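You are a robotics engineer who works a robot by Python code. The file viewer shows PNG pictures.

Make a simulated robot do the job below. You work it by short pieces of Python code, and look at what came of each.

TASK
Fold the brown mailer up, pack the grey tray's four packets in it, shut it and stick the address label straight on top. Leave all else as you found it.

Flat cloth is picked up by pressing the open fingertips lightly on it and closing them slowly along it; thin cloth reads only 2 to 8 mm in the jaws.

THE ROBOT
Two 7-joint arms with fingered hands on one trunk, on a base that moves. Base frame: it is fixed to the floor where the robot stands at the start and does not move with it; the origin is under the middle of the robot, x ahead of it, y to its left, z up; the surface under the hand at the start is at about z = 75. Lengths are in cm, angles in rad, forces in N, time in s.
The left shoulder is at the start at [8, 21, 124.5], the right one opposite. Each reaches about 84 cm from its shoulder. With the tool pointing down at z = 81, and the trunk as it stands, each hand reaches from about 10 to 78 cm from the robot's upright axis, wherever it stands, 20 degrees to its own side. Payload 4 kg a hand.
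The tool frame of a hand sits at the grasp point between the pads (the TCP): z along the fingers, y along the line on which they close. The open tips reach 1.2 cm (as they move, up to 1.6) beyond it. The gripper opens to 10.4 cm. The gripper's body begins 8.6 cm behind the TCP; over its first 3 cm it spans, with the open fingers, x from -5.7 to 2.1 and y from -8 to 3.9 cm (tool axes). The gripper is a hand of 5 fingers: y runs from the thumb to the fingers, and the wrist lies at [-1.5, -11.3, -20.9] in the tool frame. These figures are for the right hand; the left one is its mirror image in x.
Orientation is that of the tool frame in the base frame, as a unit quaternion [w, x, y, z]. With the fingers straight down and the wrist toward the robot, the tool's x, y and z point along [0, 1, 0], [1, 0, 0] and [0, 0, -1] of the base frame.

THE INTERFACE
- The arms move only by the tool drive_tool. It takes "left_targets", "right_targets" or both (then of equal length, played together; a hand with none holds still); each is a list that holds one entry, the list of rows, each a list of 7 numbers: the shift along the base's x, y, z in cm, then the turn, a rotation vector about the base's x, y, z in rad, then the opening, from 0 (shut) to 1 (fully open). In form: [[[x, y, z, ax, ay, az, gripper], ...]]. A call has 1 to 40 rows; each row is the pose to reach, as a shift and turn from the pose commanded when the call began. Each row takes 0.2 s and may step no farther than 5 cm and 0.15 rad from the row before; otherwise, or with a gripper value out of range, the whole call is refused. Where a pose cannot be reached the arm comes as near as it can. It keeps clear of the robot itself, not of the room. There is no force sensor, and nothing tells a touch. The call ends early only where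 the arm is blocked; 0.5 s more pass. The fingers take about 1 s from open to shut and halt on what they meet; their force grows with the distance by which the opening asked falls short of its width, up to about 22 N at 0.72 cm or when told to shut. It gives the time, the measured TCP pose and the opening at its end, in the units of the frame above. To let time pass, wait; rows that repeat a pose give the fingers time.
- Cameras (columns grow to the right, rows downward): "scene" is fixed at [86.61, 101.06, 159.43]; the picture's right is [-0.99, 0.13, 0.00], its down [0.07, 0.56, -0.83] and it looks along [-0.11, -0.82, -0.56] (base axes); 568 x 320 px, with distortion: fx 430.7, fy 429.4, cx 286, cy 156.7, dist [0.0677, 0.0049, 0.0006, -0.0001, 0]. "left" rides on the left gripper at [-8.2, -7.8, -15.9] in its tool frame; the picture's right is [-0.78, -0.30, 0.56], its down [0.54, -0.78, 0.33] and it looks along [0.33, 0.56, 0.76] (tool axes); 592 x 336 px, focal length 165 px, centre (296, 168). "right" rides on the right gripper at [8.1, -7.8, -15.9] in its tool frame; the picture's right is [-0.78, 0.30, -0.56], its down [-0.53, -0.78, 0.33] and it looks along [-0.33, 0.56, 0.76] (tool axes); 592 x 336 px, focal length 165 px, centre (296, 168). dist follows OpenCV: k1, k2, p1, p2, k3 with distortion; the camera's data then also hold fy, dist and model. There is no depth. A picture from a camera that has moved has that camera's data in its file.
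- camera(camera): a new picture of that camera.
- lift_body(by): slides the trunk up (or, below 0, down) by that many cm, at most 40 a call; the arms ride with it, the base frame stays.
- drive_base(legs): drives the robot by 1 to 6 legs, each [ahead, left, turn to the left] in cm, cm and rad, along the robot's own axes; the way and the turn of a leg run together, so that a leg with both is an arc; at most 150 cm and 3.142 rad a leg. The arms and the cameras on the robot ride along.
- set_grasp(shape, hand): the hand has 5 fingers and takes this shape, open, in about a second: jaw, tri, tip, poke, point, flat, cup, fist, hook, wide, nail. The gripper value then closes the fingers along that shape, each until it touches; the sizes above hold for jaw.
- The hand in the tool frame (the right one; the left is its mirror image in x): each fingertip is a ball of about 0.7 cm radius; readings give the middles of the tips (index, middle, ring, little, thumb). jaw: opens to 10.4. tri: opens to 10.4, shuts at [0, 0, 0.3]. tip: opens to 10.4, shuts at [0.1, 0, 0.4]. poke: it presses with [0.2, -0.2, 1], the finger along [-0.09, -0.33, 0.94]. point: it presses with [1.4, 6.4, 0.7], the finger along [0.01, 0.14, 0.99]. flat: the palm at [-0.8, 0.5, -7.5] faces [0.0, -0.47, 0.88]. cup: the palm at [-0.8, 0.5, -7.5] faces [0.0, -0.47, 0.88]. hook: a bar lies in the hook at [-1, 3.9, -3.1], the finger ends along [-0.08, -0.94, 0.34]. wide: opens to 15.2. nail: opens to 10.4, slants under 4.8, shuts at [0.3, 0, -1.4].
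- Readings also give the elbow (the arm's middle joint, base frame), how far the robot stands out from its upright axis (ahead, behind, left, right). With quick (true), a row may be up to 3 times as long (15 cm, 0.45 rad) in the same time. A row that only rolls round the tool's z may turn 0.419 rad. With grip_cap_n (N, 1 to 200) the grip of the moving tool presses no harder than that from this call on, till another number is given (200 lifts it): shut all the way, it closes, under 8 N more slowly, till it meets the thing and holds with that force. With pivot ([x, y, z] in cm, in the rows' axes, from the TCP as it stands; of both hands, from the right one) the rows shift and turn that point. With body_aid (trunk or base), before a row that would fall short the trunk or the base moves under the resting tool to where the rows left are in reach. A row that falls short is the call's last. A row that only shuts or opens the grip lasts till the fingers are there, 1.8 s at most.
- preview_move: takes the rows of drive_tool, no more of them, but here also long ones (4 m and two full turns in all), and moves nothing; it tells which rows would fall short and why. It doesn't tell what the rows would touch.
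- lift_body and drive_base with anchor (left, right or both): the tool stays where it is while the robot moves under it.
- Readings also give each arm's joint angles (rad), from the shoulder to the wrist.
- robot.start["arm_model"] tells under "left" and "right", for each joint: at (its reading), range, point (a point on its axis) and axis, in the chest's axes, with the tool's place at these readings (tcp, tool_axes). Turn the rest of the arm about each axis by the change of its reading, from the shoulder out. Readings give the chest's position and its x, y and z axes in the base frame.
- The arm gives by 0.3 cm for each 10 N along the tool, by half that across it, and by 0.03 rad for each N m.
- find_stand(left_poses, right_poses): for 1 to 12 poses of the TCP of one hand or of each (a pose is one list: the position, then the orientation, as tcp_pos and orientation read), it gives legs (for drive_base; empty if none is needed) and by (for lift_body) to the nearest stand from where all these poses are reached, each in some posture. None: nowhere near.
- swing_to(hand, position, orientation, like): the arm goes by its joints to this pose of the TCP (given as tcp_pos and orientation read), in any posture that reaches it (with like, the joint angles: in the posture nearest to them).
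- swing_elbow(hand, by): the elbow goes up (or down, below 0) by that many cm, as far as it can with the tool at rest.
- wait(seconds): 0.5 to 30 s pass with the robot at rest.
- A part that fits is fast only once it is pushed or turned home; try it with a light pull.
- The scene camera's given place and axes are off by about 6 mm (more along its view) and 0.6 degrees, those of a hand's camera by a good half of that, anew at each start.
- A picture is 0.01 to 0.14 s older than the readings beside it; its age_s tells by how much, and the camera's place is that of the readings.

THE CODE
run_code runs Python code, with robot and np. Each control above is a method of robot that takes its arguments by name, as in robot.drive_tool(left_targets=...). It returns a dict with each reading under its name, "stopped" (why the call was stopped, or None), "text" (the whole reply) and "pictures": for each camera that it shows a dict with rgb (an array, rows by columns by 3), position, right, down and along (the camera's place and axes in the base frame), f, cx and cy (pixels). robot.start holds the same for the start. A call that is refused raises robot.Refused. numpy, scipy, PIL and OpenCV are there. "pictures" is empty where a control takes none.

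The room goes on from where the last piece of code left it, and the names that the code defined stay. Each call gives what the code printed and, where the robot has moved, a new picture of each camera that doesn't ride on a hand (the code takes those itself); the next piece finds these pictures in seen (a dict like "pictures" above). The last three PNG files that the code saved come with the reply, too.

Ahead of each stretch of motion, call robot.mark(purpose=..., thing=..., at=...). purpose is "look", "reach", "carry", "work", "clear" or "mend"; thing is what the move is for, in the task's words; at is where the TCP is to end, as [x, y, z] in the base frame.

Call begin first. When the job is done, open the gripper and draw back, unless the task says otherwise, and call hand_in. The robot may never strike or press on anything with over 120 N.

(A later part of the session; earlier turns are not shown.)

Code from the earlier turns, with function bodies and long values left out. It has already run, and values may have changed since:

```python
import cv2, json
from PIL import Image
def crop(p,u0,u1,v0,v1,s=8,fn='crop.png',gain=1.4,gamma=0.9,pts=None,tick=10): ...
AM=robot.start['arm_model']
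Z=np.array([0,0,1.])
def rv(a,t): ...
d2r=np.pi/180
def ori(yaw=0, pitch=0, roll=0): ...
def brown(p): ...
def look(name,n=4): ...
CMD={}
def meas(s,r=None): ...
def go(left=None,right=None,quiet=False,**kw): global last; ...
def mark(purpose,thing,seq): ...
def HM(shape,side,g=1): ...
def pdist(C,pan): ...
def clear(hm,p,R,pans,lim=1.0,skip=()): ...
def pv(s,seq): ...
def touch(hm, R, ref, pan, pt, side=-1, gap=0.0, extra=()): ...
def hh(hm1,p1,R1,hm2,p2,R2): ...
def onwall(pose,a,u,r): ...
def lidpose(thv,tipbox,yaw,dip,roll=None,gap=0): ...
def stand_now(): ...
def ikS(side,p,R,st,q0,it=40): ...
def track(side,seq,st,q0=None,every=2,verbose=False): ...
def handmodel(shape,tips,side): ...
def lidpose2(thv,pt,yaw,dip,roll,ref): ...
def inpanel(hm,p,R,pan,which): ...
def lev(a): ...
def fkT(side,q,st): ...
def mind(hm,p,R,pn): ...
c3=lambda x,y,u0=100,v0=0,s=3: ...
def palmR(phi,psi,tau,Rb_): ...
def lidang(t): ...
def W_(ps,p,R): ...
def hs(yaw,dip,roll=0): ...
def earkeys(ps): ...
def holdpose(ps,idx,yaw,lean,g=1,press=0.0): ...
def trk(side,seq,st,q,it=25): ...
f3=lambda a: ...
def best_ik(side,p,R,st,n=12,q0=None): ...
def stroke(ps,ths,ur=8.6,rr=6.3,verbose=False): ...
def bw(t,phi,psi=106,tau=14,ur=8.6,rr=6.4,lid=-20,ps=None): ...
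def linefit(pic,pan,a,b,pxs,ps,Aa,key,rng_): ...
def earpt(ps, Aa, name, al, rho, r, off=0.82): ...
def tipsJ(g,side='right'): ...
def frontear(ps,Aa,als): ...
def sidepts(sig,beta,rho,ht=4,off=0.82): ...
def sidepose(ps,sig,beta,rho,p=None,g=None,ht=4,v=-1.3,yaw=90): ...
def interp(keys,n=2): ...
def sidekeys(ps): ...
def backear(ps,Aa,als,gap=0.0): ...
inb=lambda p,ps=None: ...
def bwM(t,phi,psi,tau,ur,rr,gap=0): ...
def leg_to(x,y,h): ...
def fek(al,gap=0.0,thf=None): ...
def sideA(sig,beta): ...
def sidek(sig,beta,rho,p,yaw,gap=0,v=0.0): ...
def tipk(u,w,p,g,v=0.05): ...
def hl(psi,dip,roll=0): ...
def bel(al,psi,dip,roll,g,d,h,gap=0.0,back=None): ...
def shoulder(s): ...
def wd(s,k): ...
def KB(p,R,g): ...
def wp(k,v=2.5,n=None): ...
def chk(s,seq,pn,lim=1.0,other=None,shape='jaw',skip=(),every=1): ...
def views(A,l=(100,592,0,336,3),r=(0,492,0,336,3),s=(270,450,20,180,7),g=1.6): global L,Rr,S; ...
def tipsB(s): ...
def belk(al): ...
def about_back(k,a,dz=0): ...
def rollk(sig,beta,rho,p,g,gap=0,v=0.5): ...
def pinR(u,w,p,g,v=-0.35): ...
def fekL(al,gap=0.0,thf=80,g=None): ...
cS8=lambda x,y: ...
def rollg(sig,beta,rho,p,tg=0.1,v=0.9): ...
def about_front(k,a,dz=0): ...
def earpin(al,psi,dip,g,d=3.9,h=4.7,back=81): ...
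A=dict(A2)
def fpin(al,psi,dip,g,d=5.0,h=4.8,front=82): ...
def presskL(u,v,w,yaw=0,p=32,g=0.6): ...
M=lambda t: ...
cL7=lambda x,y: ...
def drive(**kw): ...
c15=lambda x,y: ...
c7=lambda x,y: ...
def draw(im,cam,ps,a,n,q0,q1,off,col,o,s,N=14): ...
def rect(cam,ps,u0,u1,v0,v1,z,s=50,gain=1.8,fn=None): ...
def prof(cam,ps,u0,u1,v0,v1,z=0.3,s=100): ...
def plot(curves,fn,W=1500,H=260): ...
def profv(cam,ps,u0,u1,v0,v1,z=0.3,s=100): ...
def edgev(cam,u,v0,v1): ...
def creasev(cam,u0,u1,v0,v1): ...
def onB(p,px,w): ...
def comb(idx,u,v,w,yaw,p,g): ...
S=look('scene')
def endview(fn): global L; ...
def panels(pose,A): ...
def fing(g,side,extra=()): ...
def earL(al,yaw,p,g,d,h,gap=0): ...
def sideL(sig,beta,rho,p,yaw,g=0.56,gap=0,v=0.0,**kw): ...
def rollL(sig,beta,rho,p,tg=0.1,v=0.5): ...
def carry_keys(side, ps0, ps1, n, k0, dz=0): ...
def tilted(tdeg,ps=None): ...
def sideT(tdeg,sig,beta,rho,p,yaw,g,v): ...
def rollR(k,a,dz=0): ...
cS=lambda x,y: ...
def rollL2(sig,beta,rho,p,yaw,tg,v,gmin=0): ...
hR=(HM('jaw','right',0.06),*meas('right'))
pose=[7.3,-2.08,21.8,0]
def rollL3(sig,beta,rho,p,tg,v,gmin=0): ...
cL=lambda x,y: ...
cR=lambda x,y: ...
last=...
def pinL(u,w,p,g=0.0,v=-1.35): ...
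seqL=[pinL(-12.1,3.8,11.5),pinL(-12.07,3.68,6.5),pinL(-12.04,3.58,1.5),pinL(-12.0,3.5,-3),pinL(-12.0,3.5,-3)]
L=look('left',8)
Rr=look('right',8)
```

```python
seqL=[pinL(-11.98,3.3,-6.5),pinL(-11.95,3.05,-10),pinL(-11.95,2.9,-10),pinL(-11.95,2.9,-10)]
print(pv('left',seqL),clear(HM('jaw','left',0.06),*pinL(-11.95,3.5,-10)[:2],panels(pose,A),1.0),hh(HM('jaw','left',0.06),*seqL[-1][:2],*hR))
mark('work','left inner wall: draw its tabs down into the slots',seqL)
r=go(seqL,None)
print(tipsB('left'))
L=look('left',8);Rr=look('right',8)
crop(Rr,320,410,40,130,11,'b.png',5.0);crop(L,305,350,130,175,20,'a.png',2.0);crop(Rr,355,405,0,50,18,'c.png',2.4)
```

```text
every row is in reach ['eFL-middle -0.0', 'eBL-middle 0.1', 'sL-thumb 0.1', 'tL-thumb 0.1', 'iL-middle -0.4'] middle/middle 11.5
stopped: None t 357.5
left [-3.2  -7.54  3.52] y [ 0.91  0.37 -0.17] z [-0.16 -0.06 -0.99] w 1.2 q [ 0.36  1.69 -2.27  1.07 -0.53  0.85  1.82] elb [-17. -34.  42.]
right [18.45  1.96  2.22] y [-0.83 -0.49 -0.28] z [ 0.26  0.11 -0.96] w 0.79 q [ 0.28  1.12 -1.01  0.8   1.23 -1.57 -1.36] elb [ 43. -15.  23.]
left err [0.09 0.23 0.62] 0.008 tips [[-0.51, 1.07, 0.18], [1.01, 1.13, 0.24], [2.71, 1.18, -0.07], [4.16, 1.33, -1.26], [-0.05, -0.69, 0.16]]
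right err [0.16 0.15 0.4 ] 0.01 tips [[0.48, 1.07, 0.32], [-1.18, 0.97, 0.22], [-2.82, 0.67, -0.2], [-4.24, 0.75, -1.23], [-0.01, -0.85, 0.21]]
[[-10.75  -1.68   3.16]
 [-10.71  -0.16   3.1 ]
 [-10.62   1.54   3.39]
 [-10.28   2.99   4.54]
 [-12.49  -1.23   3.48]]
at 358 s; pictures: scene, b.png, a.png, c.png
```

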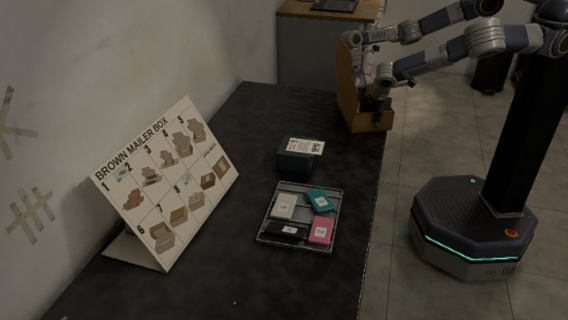

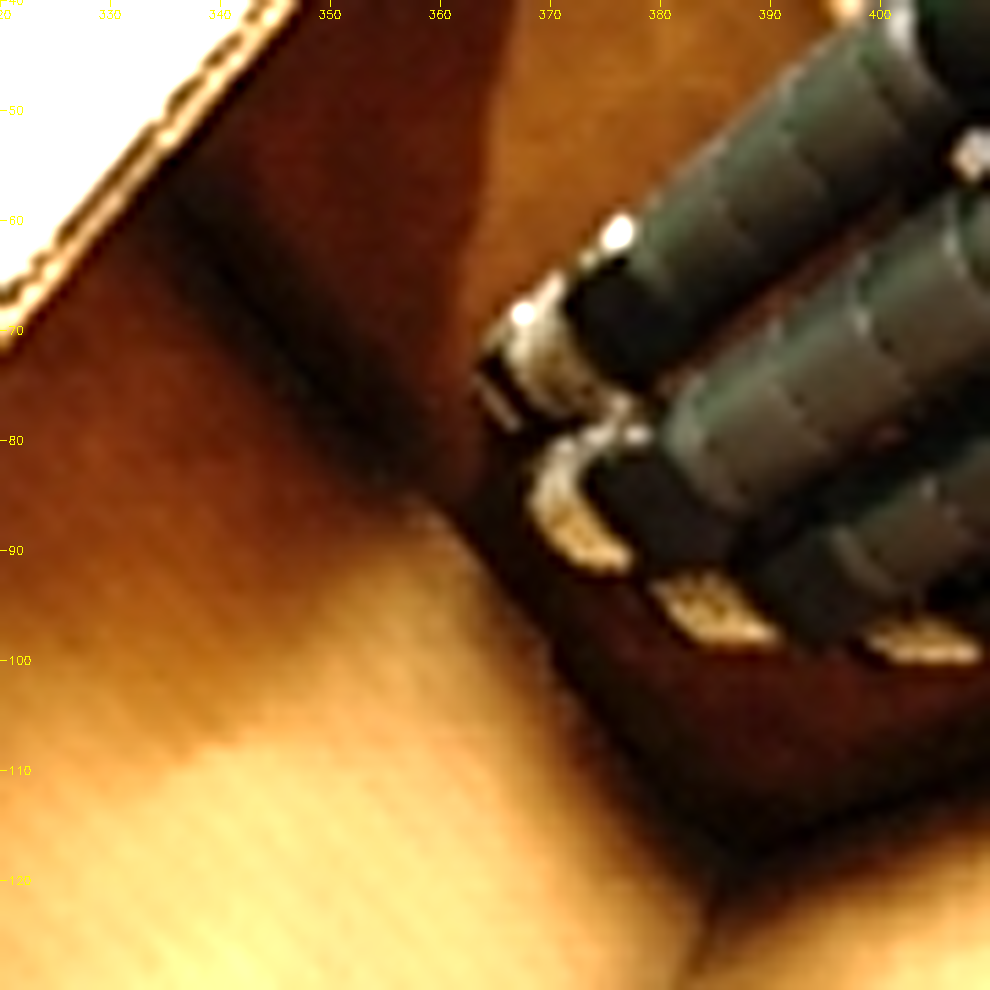

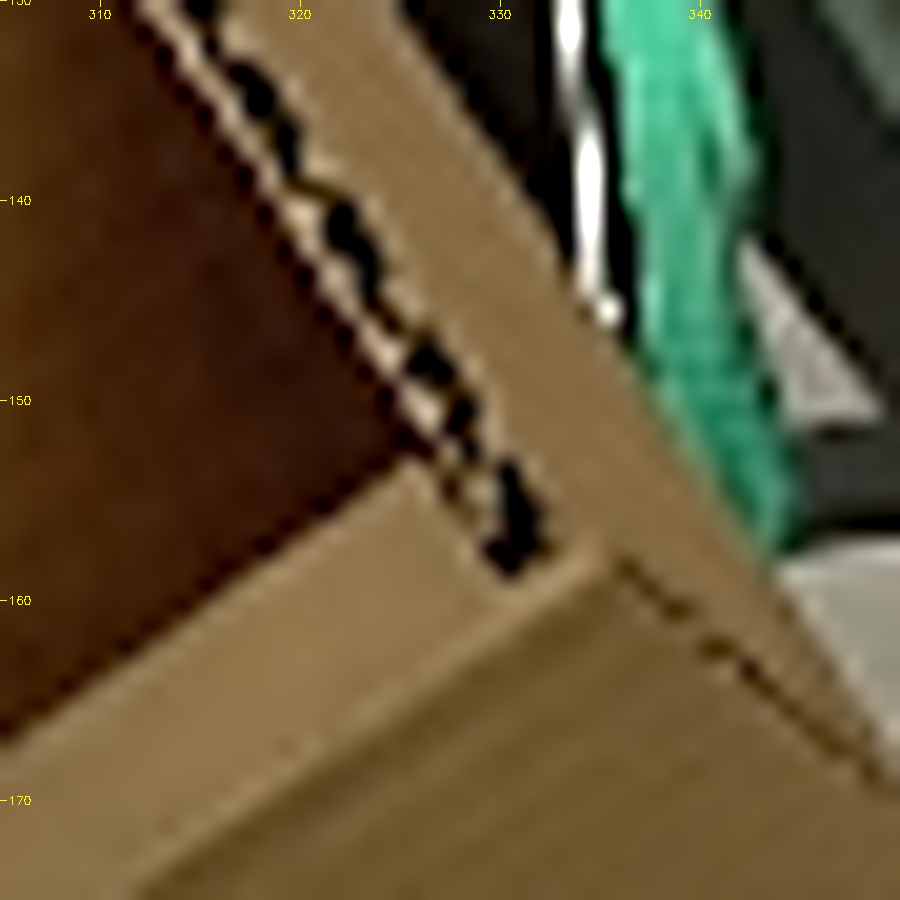

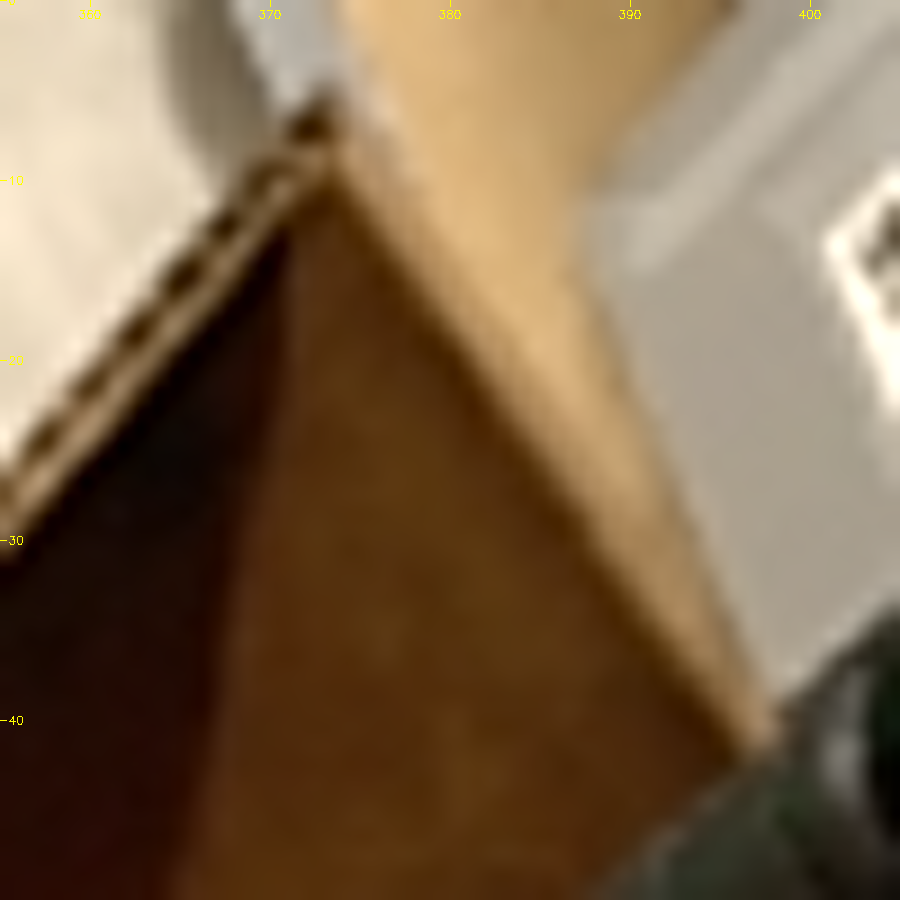

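```python
import inspect
views(A)
for s in ['left','right']:
    print(s,inb(meas(s)[0]).round(2),inb(CMD[s][0]).round(2));print(tipsB(s))
import linecache
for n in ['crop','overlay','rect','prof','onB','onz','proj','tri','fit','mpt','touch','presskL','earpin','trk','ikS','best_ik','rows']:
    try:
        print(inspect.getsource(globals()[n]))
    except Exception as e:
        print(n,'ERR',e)
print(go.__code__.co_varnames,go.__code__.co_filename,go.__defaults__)
```

```text
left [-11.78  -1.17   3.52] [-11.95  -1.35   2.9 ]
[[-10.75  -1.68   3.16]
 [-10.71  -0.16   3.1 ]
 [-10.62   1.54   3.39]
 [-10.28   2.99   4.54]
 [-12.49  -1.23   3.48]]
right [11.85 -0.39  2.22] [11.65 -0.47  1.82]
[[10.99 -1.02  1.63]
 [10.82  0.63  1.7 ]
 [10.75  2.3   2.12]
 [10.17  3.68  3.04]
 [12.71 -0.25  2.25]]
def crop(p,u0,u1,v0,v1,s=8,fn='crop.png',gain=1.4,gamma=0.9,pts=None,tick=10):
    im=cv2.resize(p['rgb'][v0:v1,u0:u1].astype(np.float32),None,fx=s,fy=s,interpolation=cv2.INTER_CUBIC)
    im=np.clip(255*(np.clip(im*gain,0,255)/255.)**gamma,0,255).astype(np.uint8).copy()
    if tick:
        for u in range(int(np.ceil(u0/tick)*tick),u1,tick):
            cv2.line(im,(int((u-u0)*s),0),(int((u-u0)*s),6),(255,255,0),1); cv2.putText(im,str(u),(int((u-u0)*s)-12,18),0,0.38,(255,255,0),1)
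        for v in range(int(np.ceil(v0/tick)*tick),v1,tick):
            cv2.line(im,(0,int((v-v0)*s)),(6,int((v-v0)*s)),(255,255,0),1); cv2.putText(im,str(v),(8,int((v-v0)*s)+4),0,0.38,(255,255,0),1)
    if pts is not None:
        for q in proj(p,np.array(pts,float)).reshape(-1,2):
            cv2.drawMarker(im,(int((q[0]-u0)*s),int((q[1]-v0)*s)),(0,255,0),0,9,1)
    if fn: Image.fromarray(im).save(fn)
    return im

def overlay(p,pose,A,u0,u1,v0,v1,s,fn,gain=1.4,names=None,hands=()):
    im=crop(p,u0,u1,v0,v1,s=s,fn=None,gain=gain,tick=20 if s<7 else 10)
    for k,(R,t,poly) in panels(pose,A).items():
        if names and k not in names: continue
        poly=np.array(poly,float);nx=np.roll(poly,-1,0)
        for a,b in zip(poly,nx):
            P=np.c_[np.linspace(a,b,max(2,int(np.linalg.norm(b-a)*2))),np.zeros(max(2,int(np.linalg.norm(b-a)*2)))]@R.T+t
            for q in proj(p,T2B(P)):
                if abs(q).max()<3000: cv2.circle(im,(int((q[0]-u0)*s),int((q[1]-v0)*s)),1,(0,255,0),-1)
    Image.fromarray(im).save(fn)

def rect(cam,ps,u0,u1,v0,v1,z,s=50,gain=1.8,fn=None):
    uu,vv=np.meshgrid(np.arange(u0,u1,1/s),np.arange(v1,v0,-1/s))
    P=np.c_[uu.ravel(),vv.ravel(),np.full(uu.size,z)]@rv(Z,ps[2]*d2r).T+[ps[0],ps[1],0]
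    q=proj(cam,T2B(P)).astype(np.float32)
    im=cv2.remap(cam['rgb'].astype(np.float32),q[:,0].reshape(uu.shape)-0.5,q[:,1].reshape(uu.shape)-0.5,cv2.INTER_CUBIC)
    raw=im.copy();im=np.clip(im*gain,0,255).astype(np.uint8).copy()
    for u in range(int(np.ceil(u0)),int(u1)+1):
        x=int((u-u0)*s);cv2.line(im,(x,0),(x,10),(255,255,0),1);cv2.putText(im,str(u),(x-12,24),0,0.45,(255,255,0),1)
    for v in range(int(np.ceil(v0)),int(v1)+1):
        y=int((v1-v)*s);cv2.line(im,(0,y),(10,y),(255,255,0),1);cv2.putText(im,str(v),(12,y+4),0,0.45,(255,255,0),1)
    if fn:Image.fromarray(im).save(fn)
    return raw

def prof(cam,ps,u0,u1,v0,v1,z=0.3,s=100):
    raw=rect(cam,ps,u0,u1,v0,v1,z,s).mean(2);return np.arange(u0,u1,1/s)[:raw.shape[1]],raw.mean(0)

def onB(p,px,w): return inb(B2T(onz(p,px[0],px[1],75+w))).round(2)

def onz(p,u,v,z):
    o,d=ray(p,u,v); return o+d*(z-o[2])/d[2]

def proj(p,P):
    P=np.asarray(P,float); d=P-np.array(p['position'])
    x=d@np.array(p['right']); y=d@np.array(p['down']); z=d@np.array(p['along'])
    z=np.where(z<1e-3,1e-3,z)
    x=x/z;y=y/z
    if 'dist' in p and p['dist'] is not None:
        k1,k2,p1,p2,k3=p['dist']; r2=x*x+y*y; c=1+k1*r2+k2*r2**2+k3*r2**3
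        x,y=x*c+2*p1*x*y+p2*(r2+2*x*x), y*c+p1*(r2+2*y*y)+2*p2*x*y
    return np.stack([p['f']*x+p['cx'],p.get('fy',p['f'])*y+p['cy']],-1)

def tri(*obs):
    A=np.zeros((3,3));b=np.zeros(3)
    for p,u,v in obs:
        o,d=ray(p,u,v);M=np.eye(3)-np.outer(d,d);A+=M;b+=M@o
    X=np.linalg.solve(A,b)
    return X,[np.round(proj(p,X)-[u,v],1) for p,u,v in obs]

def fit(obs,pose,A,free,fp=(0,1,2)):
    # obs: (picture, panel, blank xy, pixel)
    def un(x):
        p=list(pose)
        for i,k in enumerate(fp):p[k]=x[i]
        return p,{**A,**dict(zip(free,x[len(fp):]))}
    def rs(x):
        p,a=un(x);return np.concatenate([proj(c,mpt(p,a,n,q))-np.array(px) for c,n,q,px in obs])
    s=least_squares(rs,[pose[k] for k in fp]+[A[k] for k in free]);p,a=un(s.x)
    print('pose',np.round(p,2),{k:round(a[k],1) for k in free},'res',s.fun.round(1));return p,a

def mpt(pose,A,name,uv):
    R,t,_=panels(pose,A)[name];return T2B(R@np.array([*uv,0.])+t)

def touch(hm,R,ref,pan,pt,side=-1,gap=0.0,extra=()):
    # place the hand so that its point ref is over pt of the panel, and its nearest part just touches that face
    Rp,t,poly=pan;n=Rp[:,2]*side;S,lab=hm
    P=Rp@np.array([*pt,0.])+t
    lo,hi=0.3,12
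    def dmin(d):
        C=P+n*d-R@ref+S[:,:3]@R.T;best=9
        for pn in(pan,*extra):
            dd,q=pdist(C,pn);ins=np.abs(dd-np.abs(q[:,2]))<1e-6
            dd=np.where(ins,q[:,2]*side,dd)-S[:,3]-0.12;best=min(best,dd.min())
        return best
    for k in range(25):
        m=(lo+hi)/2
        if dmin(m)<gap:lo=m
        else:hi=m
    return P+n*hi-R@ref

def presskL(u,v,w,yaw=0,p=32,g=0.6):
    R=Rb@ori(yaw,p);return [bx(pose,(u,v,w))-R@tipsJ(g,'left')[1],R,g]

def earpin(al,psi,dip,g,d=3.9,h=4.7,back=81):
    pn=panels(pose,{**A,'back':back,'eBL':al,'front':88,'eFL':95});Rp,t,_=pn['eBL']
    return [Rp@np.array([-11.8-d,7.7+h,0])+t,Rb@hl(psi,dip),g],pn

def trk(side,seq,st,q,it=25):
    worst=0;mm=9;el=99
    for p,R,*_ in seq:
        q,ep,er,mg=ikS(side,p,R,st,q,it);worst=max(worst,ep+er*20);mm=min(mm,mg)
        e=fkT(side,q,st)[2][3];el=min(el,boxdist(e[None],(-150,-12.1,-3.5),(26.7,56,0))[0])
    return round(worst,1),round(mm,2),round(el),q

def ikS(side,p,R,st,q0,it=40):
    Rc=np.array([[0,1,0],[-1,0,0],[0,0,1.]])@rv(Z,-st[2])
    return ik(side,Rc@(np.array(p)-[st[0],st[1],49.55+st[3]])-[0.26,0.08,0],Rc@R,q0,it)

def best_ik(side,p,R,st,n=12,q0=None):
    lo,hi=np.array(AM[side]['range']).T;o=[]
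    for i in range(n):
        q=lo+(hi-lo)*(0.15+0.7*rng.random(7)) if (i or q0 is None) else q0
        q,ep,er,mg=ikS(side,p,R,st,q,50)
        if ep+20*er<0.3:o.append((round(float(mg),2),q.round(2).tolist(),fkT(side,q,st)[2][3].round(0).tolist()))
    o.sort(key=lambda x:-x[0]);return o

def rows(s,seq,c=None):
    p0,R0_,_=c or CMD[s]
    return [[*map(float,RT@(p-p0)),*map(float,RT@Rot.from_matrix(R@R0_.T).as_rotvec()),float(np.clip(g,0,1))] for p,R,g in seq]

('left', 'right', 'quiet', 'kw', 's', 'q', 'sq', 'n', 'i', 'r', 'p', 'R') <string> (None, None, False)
at 358 s; pictures: a.png, b.png, c.png
```

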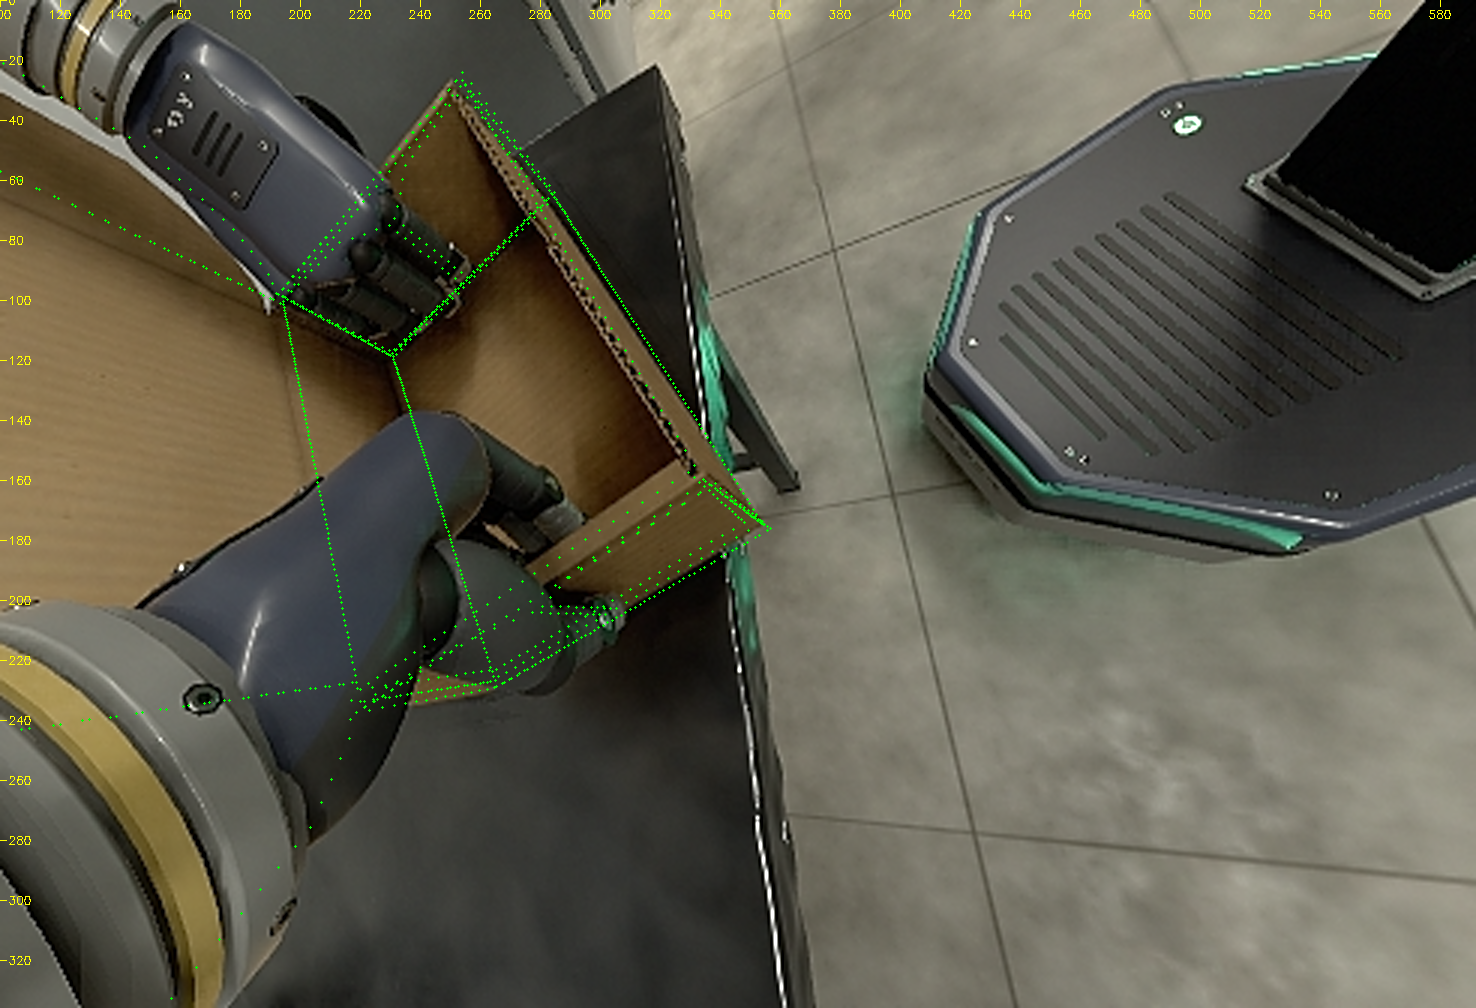

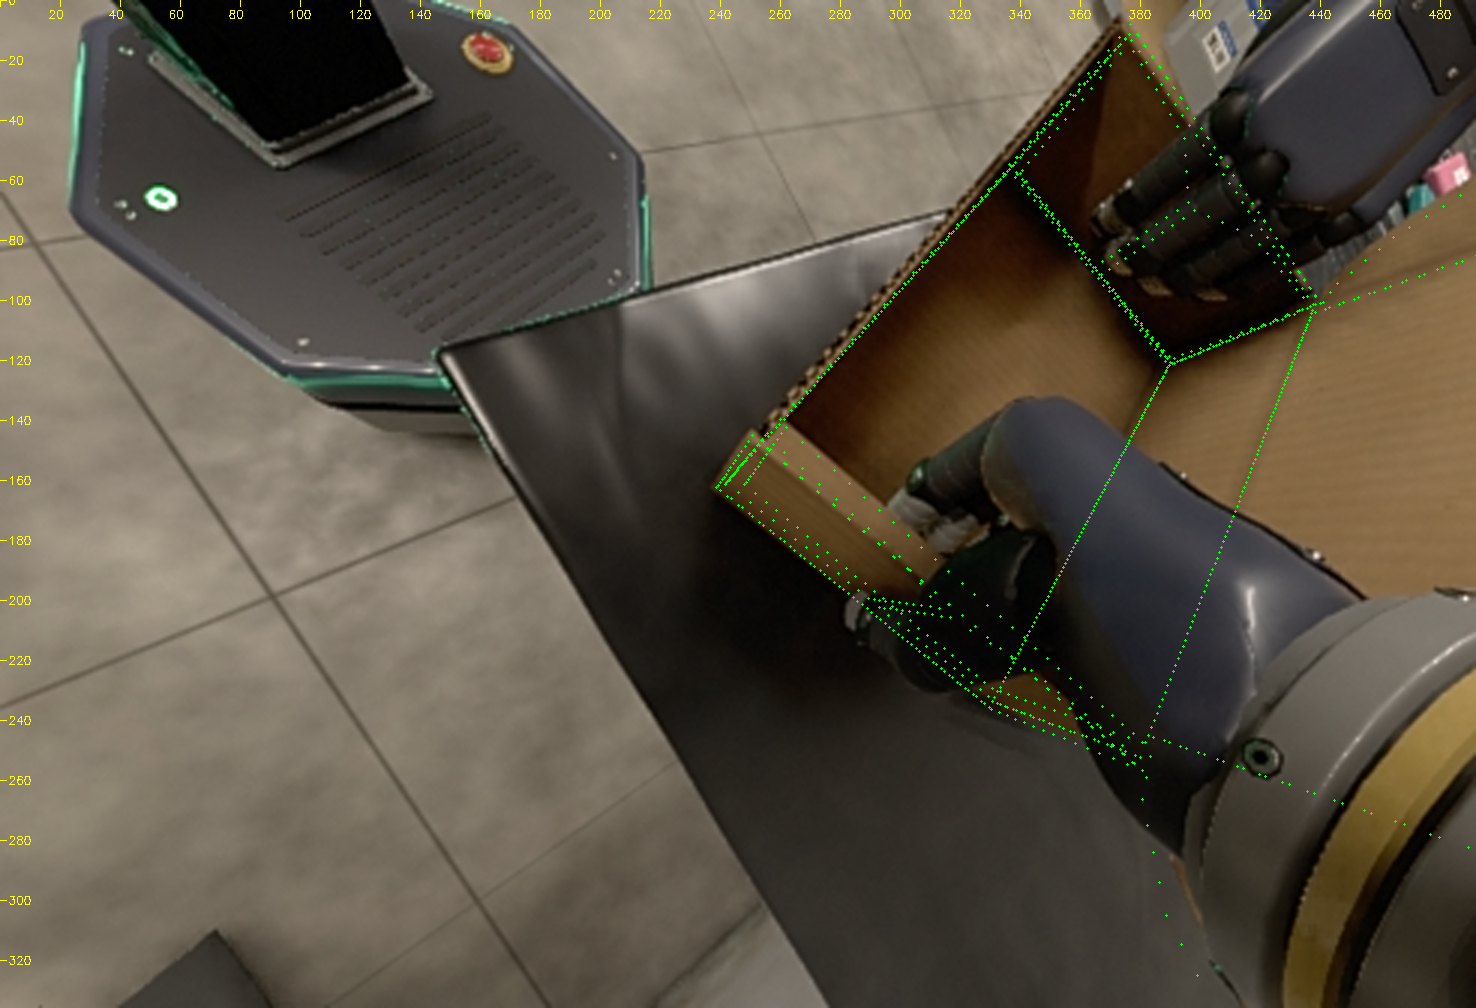

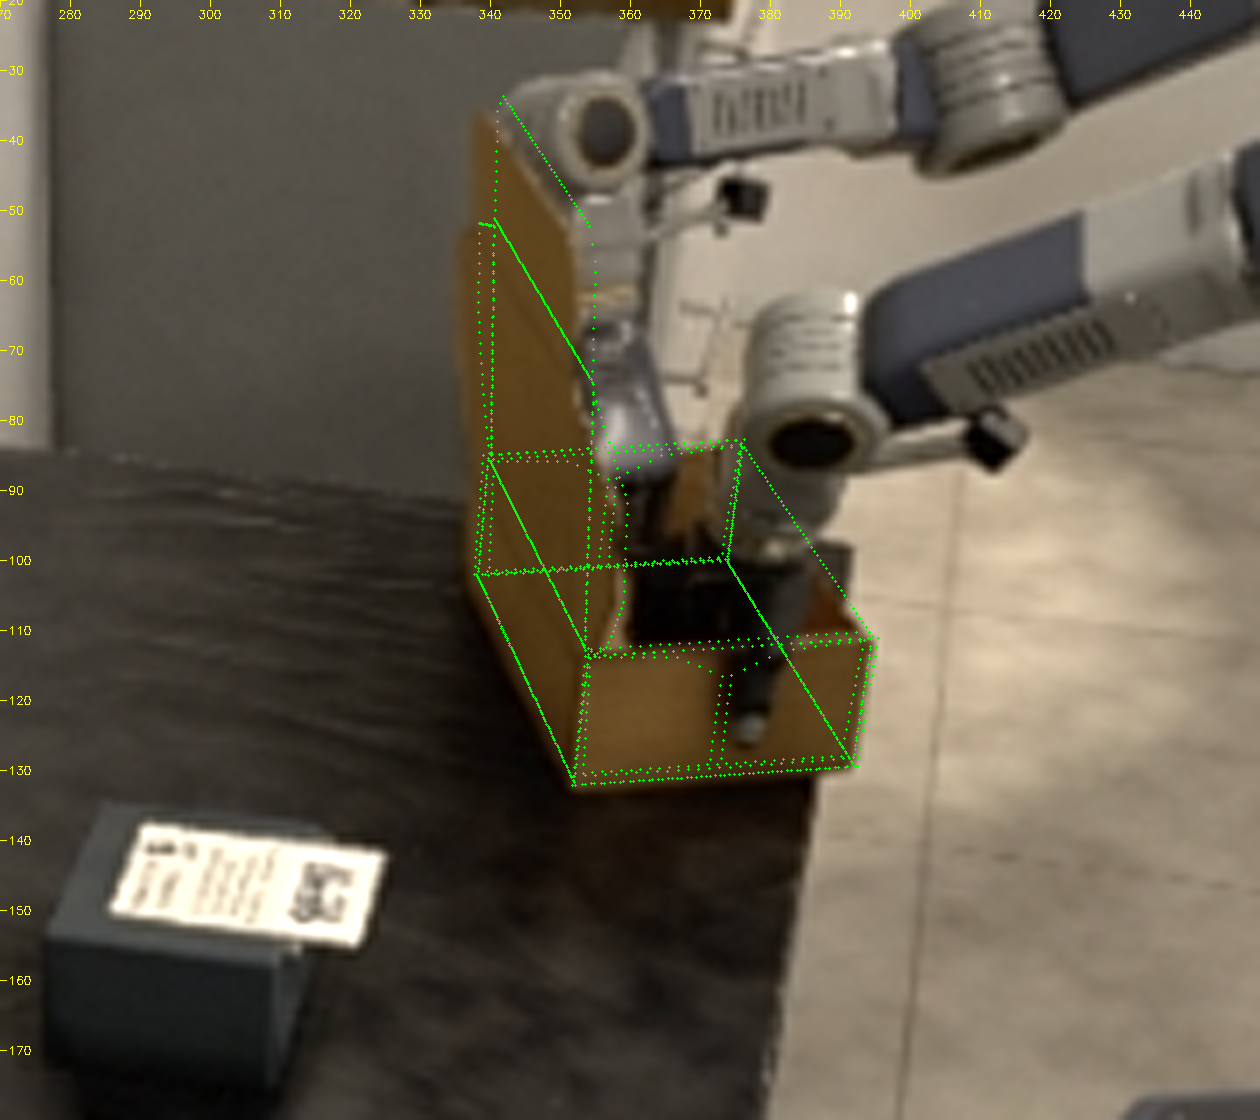

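```python
Image.fromarray(cv2.resize(S['rgb'].astype(np.uint8),None,fx=2.5,fy=2.5,interpolation=cv2.INTER_CUBIC)).save('a.png')
rect(S,[0,0,0,0],-75,-20,-14,26,2.0,s=25,gain=1.3,fn='b.png')
crop(S,265,385,175,275,10,'c.png',gain=1.3)
for s in ['left','right']: print(s,wd(s,CMD[s]),last[s+'_joints'] if s+'_joints' in last else [k for k in last.keys()])
print(AM['left']['range'],AM['right']['range'])
print(last['text'])
```

```text
left 49.642932298582004 ['stopped', 'text', 'clock', 'left_tcp_pos', 'left_orientation', 'left_gripper_width', 'left_shape', 'left_fingertips', 'left_joint angles', 'left_elbow', 'right_tcp_pos', 'right_orientation', 'right_gripper_width', 'right_shape', 'right_fingertips', 'right_joint angles', 'right_elbow', "left joints allow a turn about the tool's z of", 'trunk travel left (down, up)', 'robot x, y, heading', 'stands out', 'chest position', 'chest axes', 'pictures']
right 53.66121967136687 ['stopped', 'text', 'clock', 'left_tcp_pos', 'left_orientation', 'left_gripper_width', 'left_shape', 'left_fingertips', 'left_joint angles', 'left_elbow', 'right_tcp_pos', 'right_orientation', 'right_gripper_width', 'right_shape', 'right_fingertips', 'right_joint angles', 'right_elbow', "left joints allow a turn about the tool's z of", 'trunk travel left (down, up)', 'robot x, y, heading', 'stands out', 'chest position', 'chest axes', 'pictures']
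[[-1.8675, 1.8675], [-1.15192, 2.16421], [-2.56563, 2.56563], [0.03491, 2.56563], [-2.86234, 2.86234], [-2.00713, 2.00713], [-3.00197, 3.00197]] [[-1.8675, 1.8675], [-1.15192, 2.16421], [-2.56563, 2.56563], [0.03491, 2.56563], [-2.86234, 2.86234], [-2.00713, 2.00713], [-3.00197, 3.00197]]
clock: 357.5
left_tcp_pos: [35.52, -31.74, 78.52]
left_orientation: [-0.084, 0.996, -0.005, 0.001]
left_gripper_width: 1.2
left_shape: jaw
left_fingertips: [[-0.51, 1.07, 0.18], [1.01, 1.13, 0.24], [2.71, 1.18, -0.07], [4.16, 1.33, -1.26], [-0.05, -0.69, 0.16]]
left_joint angles: [0.356, 1.689, -2.272, 1.066, -0.532, 0.846, 1.82]
left_elbow: [16.49, -8.42, 117.35]
right_tcp_pos: [35.96, -55.38, 77.22]
right_orientation: [-0.009, -0.068, 0.988, -0.141]
right_gripper_width: 0.79
right_shape: jaw
right_fingertips: [[0.48, 1.07, 0.32], [-1.18, 0.97, 0.22], [-2.82, 0.67, -0.2], [-4.24, 0.75, -1.23], [-0.01, -0.85, 0.21]]
right_joint angles: [0.279, 1.115, -1.012, 0.803, 1.23, -1.569, -1.365]
right_elbow: [10.95, -71.04, 98.04]
left joints allow a turn about the tool's z of: [1.047, -0.524]
trunk travel left (down, up): [-49.4, 34.6]
robot x, y, heading: [-20.27, -39.54, -0.052]
stands out: [65.2, 27.0, 40.4, 37.4]
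chest position: [-20.1, -39.57, 112.2]
chest axes: [[0.9986, -0.0523, -0.001], [0.0523, 0.9986, -0.0002], [0.001, 0.0001, 1.0]]
at 358 s; pictures: a.png, b.png, c.png
```

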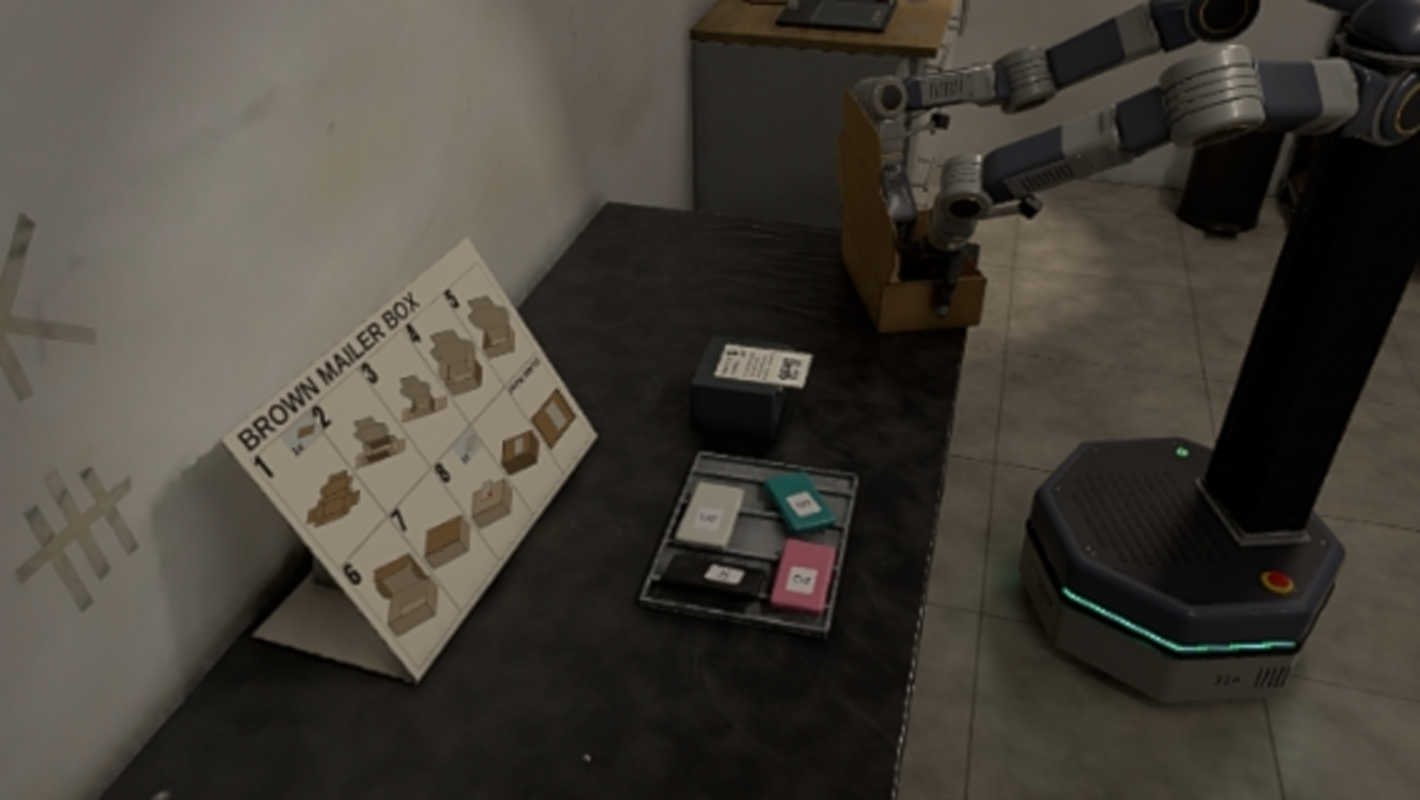

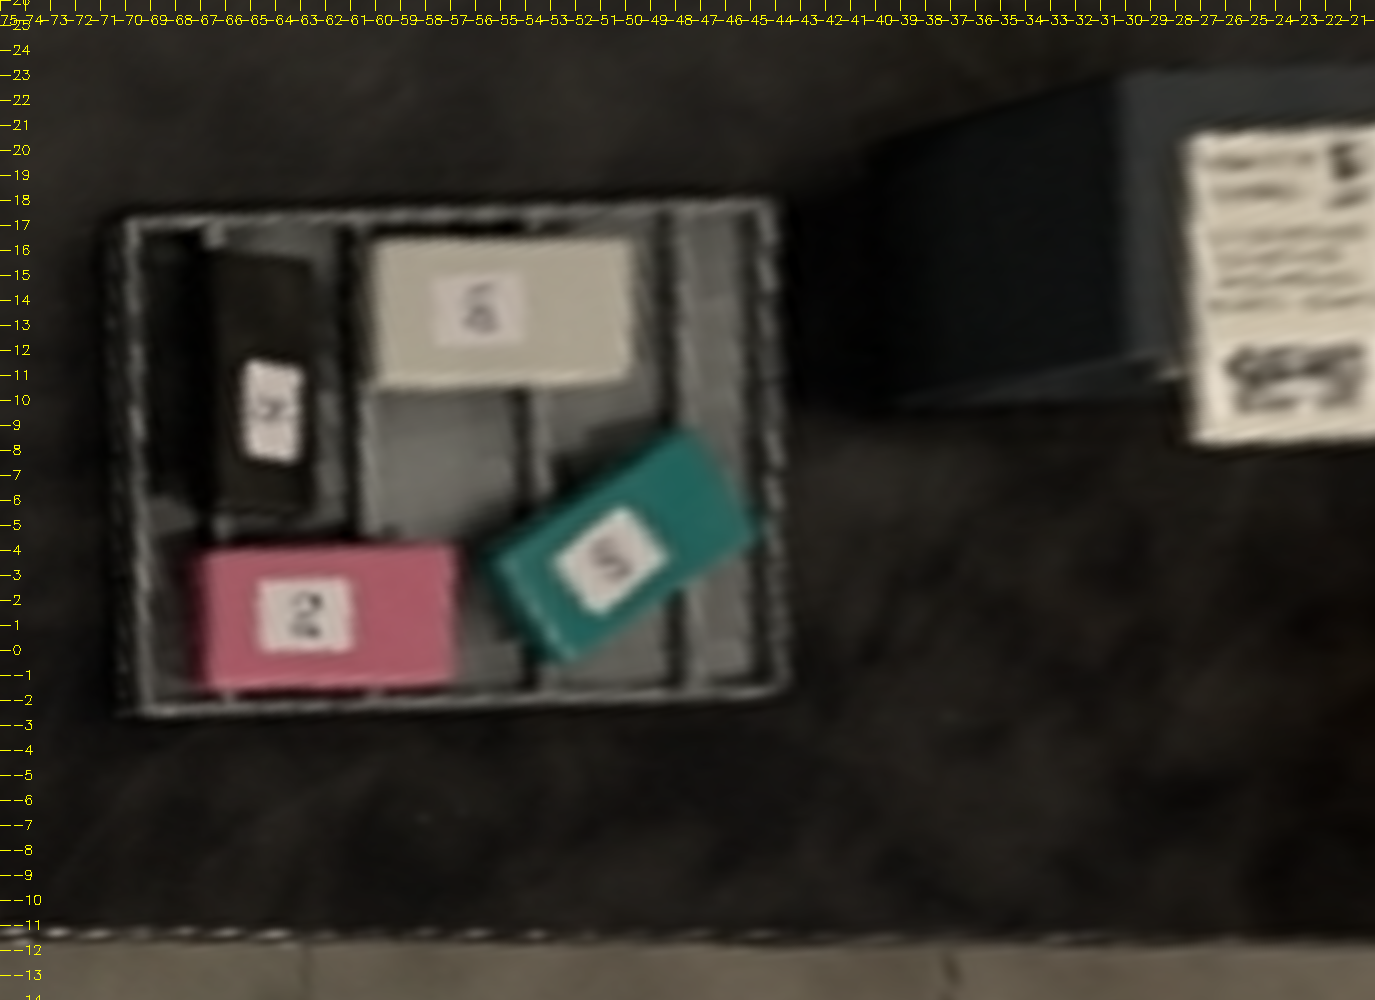

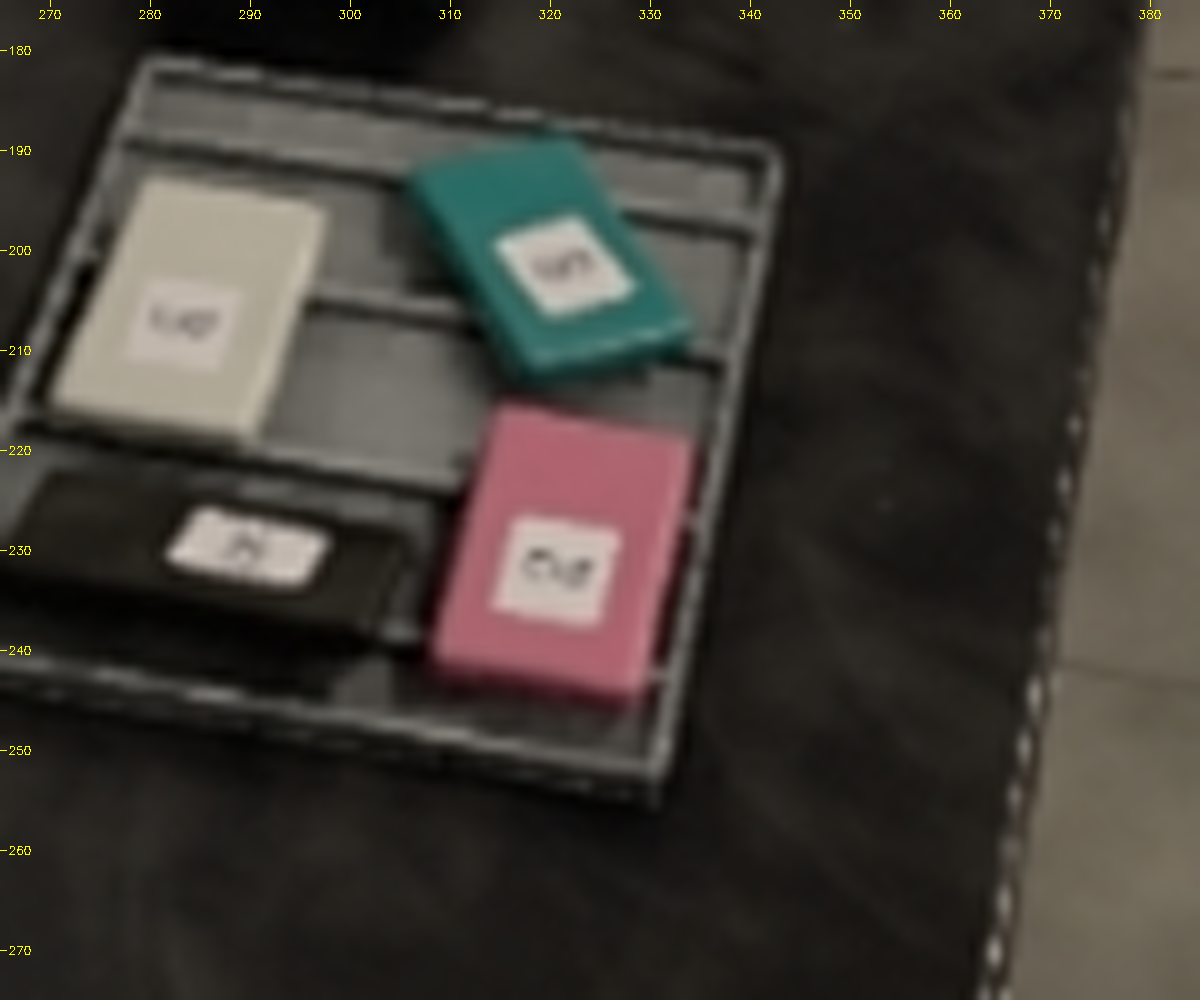

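```python
from scipy.optimize import brentq
X=np.array([1.,0,0])
def sub(hm,names):
    m=np.isin(hm[1],names);return (hm[0][m],hm[1][m])
def sgap(hm,p,R,pan,side):
    # signed gap of spheres to one face of a panel; gives gap, label, blank xy of contact
    S_,lab=hm;C=p+S_[:,:3]@R.T;dd,q=pdist(C,pan);ins=np.abs(dd-np.abs(q[:,2]))<1e-6
    d=np.where(ins,q[:,2]*side,dd)-S_[:,3]-0.15;i=d.argmin();return d[i],lab[i],q[i,:2].round(1)
def flapkey(s,phi,lam,g,yaw,pitch,roll,sd=(10.5,5.3),gap=0.0,ps=None,back=90.5):
    ps=ps or pose;sg=1 if s=='right' else -1;c='R' if sg>0 else 'L'
    pn=panels(ps,{**A,'back':back,'lid':lam-(back-90),'dR':phi,'dL':phi})
    R=rv(Z,ps[2]*d2r)@rv(X,(lam+roll)*d2r)@ori(sg*yaw,pitch)
    p=touch(sub(HM('jaw',s,g),['thumb']),R,tipsJ(g,s)[4],pn['d'+c],(sg*(11.05+sd[1]),15.33+sd[0]),-1,gap)
    return [p,R,g],pn
P0=[0,0,0,0]
for roll in (20,30,40):
  for pitch in (-15,0):
    for g in (1.0,0.6):
        def f(y):
            k,pn=flapkey('right',3,-4,g,y,pitch,roll,ps=P0);return sgap(fing(g,'right'),k[0],k[1],pn['lid'],1)[0]
        try:y=brentq(f,90,175)
        except: print('no',roll,pitch,g);continue
        k,pn=flapkey('right',3,-4,g,y,pitch,roll,ps=P0);hm=HM('jaw','right',g)
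        print(roll,pitch,g,'yaw %.0f'%y,k[0].round(1),'fing',sgap(fing(g,'right'),k[0],k[1],pn['lid'],1)[1:],'thumb',sgap(sub(hm,['thumb']),k[0],k[1],pn['dR'],-1)[2],clear(hm,k[0],k[1],pn,2.0))
```

```text
20 -15 1.0 yaw 139 [12.8  9.  15.5] fing (np.str_('little'), array([ 5.6, 22.8])) thumb [15.2 29.4] ['lid-little 0.0', 'tuck-palm -1.4', 'dR-thumb 0.0']
20 -15 0.6 yaw 145 [14.3  8.3 16.5] fing (np.str_('little'), array([ 8.4, 24.3])) thumb [16.3 28.4] ['lid-little 0.0', 'tuck-palm -0.0', 'dR-thumb 0.0']
20 0 1.0 yaw 124 [11.5  7.7 17.4] fing (np.str_('little'), array([ 4.4, 26.8])) thumb [15.9 28.6] ['lid-little 0.0', 'tuck-palm -1.3', 'dR-thumb 0.0']
20 0 0.6 yaw 134 [13.6  7.5 17.7] fing (np.str_('little'), array([ 7.9, 26.8])) thumb [16.6 28.3] ['lid-little 0.0', 'tuck-palm -0.5', 'dR-thumb 0.0']
30 -15 1.0 yaw 167 [15.4 10.7 14.2] fing (np.str_('ring'), array([11.3, 18. ])) thumb [16.6 29. ] ['back-middle 1.8', 'lid-ring 0.0', 'tuck-palm 0.5', 'eBR-middle 2.0', 'dR-middle -0.1', 'sR-middle 1.6', 'tR-middle 1.6', 'iR-ring 1.8']
30 -15 0.6 yaw 161 [15.3  9.1 15.8] fing (np.str_('ring'), array([11.4, 21.1])) thumb [16.7 28.6] ['lid-ring 0.0', 'tuck-palm 1.7', 'dR-ring -0.1']
30 0 1.0 yaw 129 [11.9  8.5 16.6] fing (np.str_('little'), array([ 4.8, 25.6])) thumb [15.9 28.9] ['lid-little 0.0', 'tuck-palm -0.5', 'dR-thumb 0.0']
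30 0 0.6 yaw 138 [13.9  8.1 17.1] fing (np.str_('little'), array([ 8.1, 26. ])) thumb [16.7 28.4] ['lid-little 0.0', 'tuck-palm 0.6', 'dR-thumb 0.0']
no 40 -15 1.0
no 40 -15 0.6
40 0 1.0 yaw 146 [13.3  9.8 15.2] fing (np.str_('ring'), array([ 7.6, 20.6])) thumb [16.2 29.1] ['lid-ring 0.0', 'tuck-palm 0.4', 'dR-thumb 0.0']
40 0 0.6 yaw 149 [14.5  8.8 16.3] fing (np.str_('ring'), array([10.1, 22.6])) thumb [16.9 28.4] ['lid-ring 0.0', 'tuck-palm 1.9', 'dR-thumb 0.0']
at 358 s; pictures: none, as the robot has not moved
```

```python
Y=np.array([0,1.,0])
def lidp(pn,u,s,n):   # point at blank u, s along the lid, n in front of its inner face
    Rp,t,_=pn['lid'];return Rp@np.array([u,15.33+s,n])+t
def fk2(s,phi,lam,g,yaw,lean=25,roll=10,us=(10.15,9.0),n=0.87,ps=None,back=90.5):
    ps=ps or pose;sg=1 if s=='right' else -1
    pn=panels(ps,{**A,'back':back,'lid':lam-(back-90),'dR':phi,'dL':phi})
    R=rv(Z,ps[2]*d2r)@rv(X,(lam+roll)*d2r)@rv(Y,sg*lean*d2r)@ori(sg*yaw,0)
    return [lidp(pn,sg*us[0],us[1],n)-R@tipsJ(g,s)[4],R,g],pn
for lean,roll in ((25,10),(35,10),(25,20),(35,20)):
  print('lean',lean,'roll',roll)
  for phi,g in ((3,.45),(30,.38),(60,.25),(80,.14),(95,.06)):
    def f(y):
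        k,pn=fk2('right',phi,-4,g,y,lean,roll,ps=P0);return sgap(fing(g,'right'),k[0],k[1],pn['dR'],-1)[0]
    ys=np.arange(0,-140,-1.);y=next((y for y in ys if f(y)<0),None)
    if y is None: print(phi,'none',min(f(y) for y in ys));continue
    k,pn=fk2('right',phi,-4,g,y,lean,roll,ps=P0);hm=HM('jaw','right',g);kl,_=fk2('left',phi,-4,g,y,lean,roll,ps=P0)
    print(phi,g,'yaw %.0f'%y,k[0].round(1),sgap(fing(g,'right'),k[0],k[1],pn['dR'],-1)[1:],clear(sub(hm,['thumb','palm','wrist','cam']),k[0],k[1],pn,1.0),hh(hm,k[0],k[1],HM('jaw','left',g),kl[0],kl[1]))
```

```text
lean 25 roll 10
3 0.45 yaw -48 [12.4  9.5 16.4] (np.str_('little'), array([17.7, 23. ])) ['lid-thumb -0.0', 'tuck-thumb 0.5', 'dR-thumb -0.1'] cam/cam 12.8
30 0.38 yaw -68 [12.6  8.4 16.2] (np.str_('little'), array([17.4, 22.7])) ['lid-thumb -0.1', 'tuck-thumb 0.5', 'dR-thumb -0.7'] cam/cam 15.0
60 0.25 yaw -89 [12.2  7.4 16.3] (np.str_('little'), array([17.2, 23.3])) ['lid-thumb -0.2', 'tuck-thumb 0.3', 'dR-thumb -1.1'] wrist/wrist 12.6
80 0.14 yaw -100 [11.6  7.1 16.5] (np.str_('ring'), array([15.1, 23. ])) ['lid-thumb -0.3', 'tuck-thumb 0.1', 'dR-thumb -1.0'] wrist/wrist 11.3
95 0.06 yaw -106 [11.2  7.  16.7] (np.str_('ring'), array([15. , 23.5])) ['lid-thumb -0.4', 'tuck-thumb -0.1', 'dR-thumb -1.0'] wrist/wrist 10.7
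lean 35 roll 10
3 0.45 yaw -49 [12.2  9.5 16. ] (np.str_('little'), array([17.3, 21.7])) ['lid-thumb -0.0', 'dR-thumb -0.3'] thumb/thumb 18.9
30 0.38 yaw -68 [12.4  8.5 15.8] (np.str_('little'), array([17. , 21.6])) ['lid-thumb -0.1', 'dR-thumb -1.1'] thumb/thumb 18.9
60 0.25 yaw -88 [12.   7.5 16. ] (np.str_('little'), array([16.9, 22.5])) ['lid-thumb -0.1', 'dR-thumb -1.0'] thumb/thumb 18.9
80 0.14 yaw -97 [11.6  7.2 16.3] (np.str_('ring'), array([14.9, 22.5])) ['lid-thumb -0.2', 'tuck-thumb 0.9', 'dR-thumb -0.9'] thumb/thumb 18.9
95 0.06 yaw -65 [11.1  7.8 16.6] (np.str_('index'), array([10.3, 23.6])) ['lid-thumb 0.1', 'tuck-thumb 0.9', 'dR-thumb -1.0'] cam/cam 18.7
lean 25 roll 20
3 0.45 yaw -50 [12.4  9.4 16.7] (np.str_('little'), array([17.7, 23.1])) ['lid-thumb 0.0', 'dR-thumb 0.3'] cam/cam 13.0
30 0.38 yaw -71 [12.6  8.4 16.3] (np.str_('little'), array([17.4, 22.4])) ['lid-thumb 0.1', 'dR-thumb 0.0'] wrist/wrist 15.5
60 0.25 yaw -90 [12.2  7.5 16.3] (np.str_('little'), array([17. , 22.6])) ['lid-thumb 0.1', 'dR-thumb -0.9'] wrist/wrist 12.5
80 0.14 yaw -101 [11.6  7.1 16.5] (np.str_('ring'), array([14.9, 22.5])) ['lid-thumb 0.1', 'tuck-thumb 0.8', 'dR-thumb -1.1'] wrist/wrist 11.3
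95 0.06 yaw -105 [11.2  7.1 16.7] (np.str_('middle'), array([13.1, 23. ])) ['lid-thumb 0.1', 'tuck-thumb 0.7', 'dR-thumb -1.0'] wrist/wrist 10.7
lean 35 roll 20
3 0.45 yaw -53 [12.4  9.4 16.3] (np.str_('little'), array([17.3, 21.8])) ['lid-thumb 0.1', 'dR-thumb 0.2'] thumb/thumb 18.9
30 0.38 yaw -72 [12.5  8.5 15.9] (np.str_('little'), array([16.9, 21.3])) ['lid-thumb 0.0', 'dR-thumb -0.5'] thumb/thumb 18.9
60 0.25 yaw -90 [12.   7.6 16. ] (np.str_('little'), array([16.7, 21.9])) ['lid-thumb 0.1', 'dR-thumb -1.0'] thumb/thumb 18.9
80 0.14 yaw -98 [11.6  7.3 16.3] (np.str_('ring'), array([14.6, 22.1])) ['lid-thumb 0.1', 'dR-thumb -0.9'] thumb/thumb 18.9
95 0.06 yaw -74 [11.2  7.7 16.6] (np.str_('index'), array([10.4, 23.6])) ['lid-thumb 0.1', 'dR-thumb -0.9'] thumb/thumb 18.9
at 358 s; pictures: none, as the robot has not moved
```

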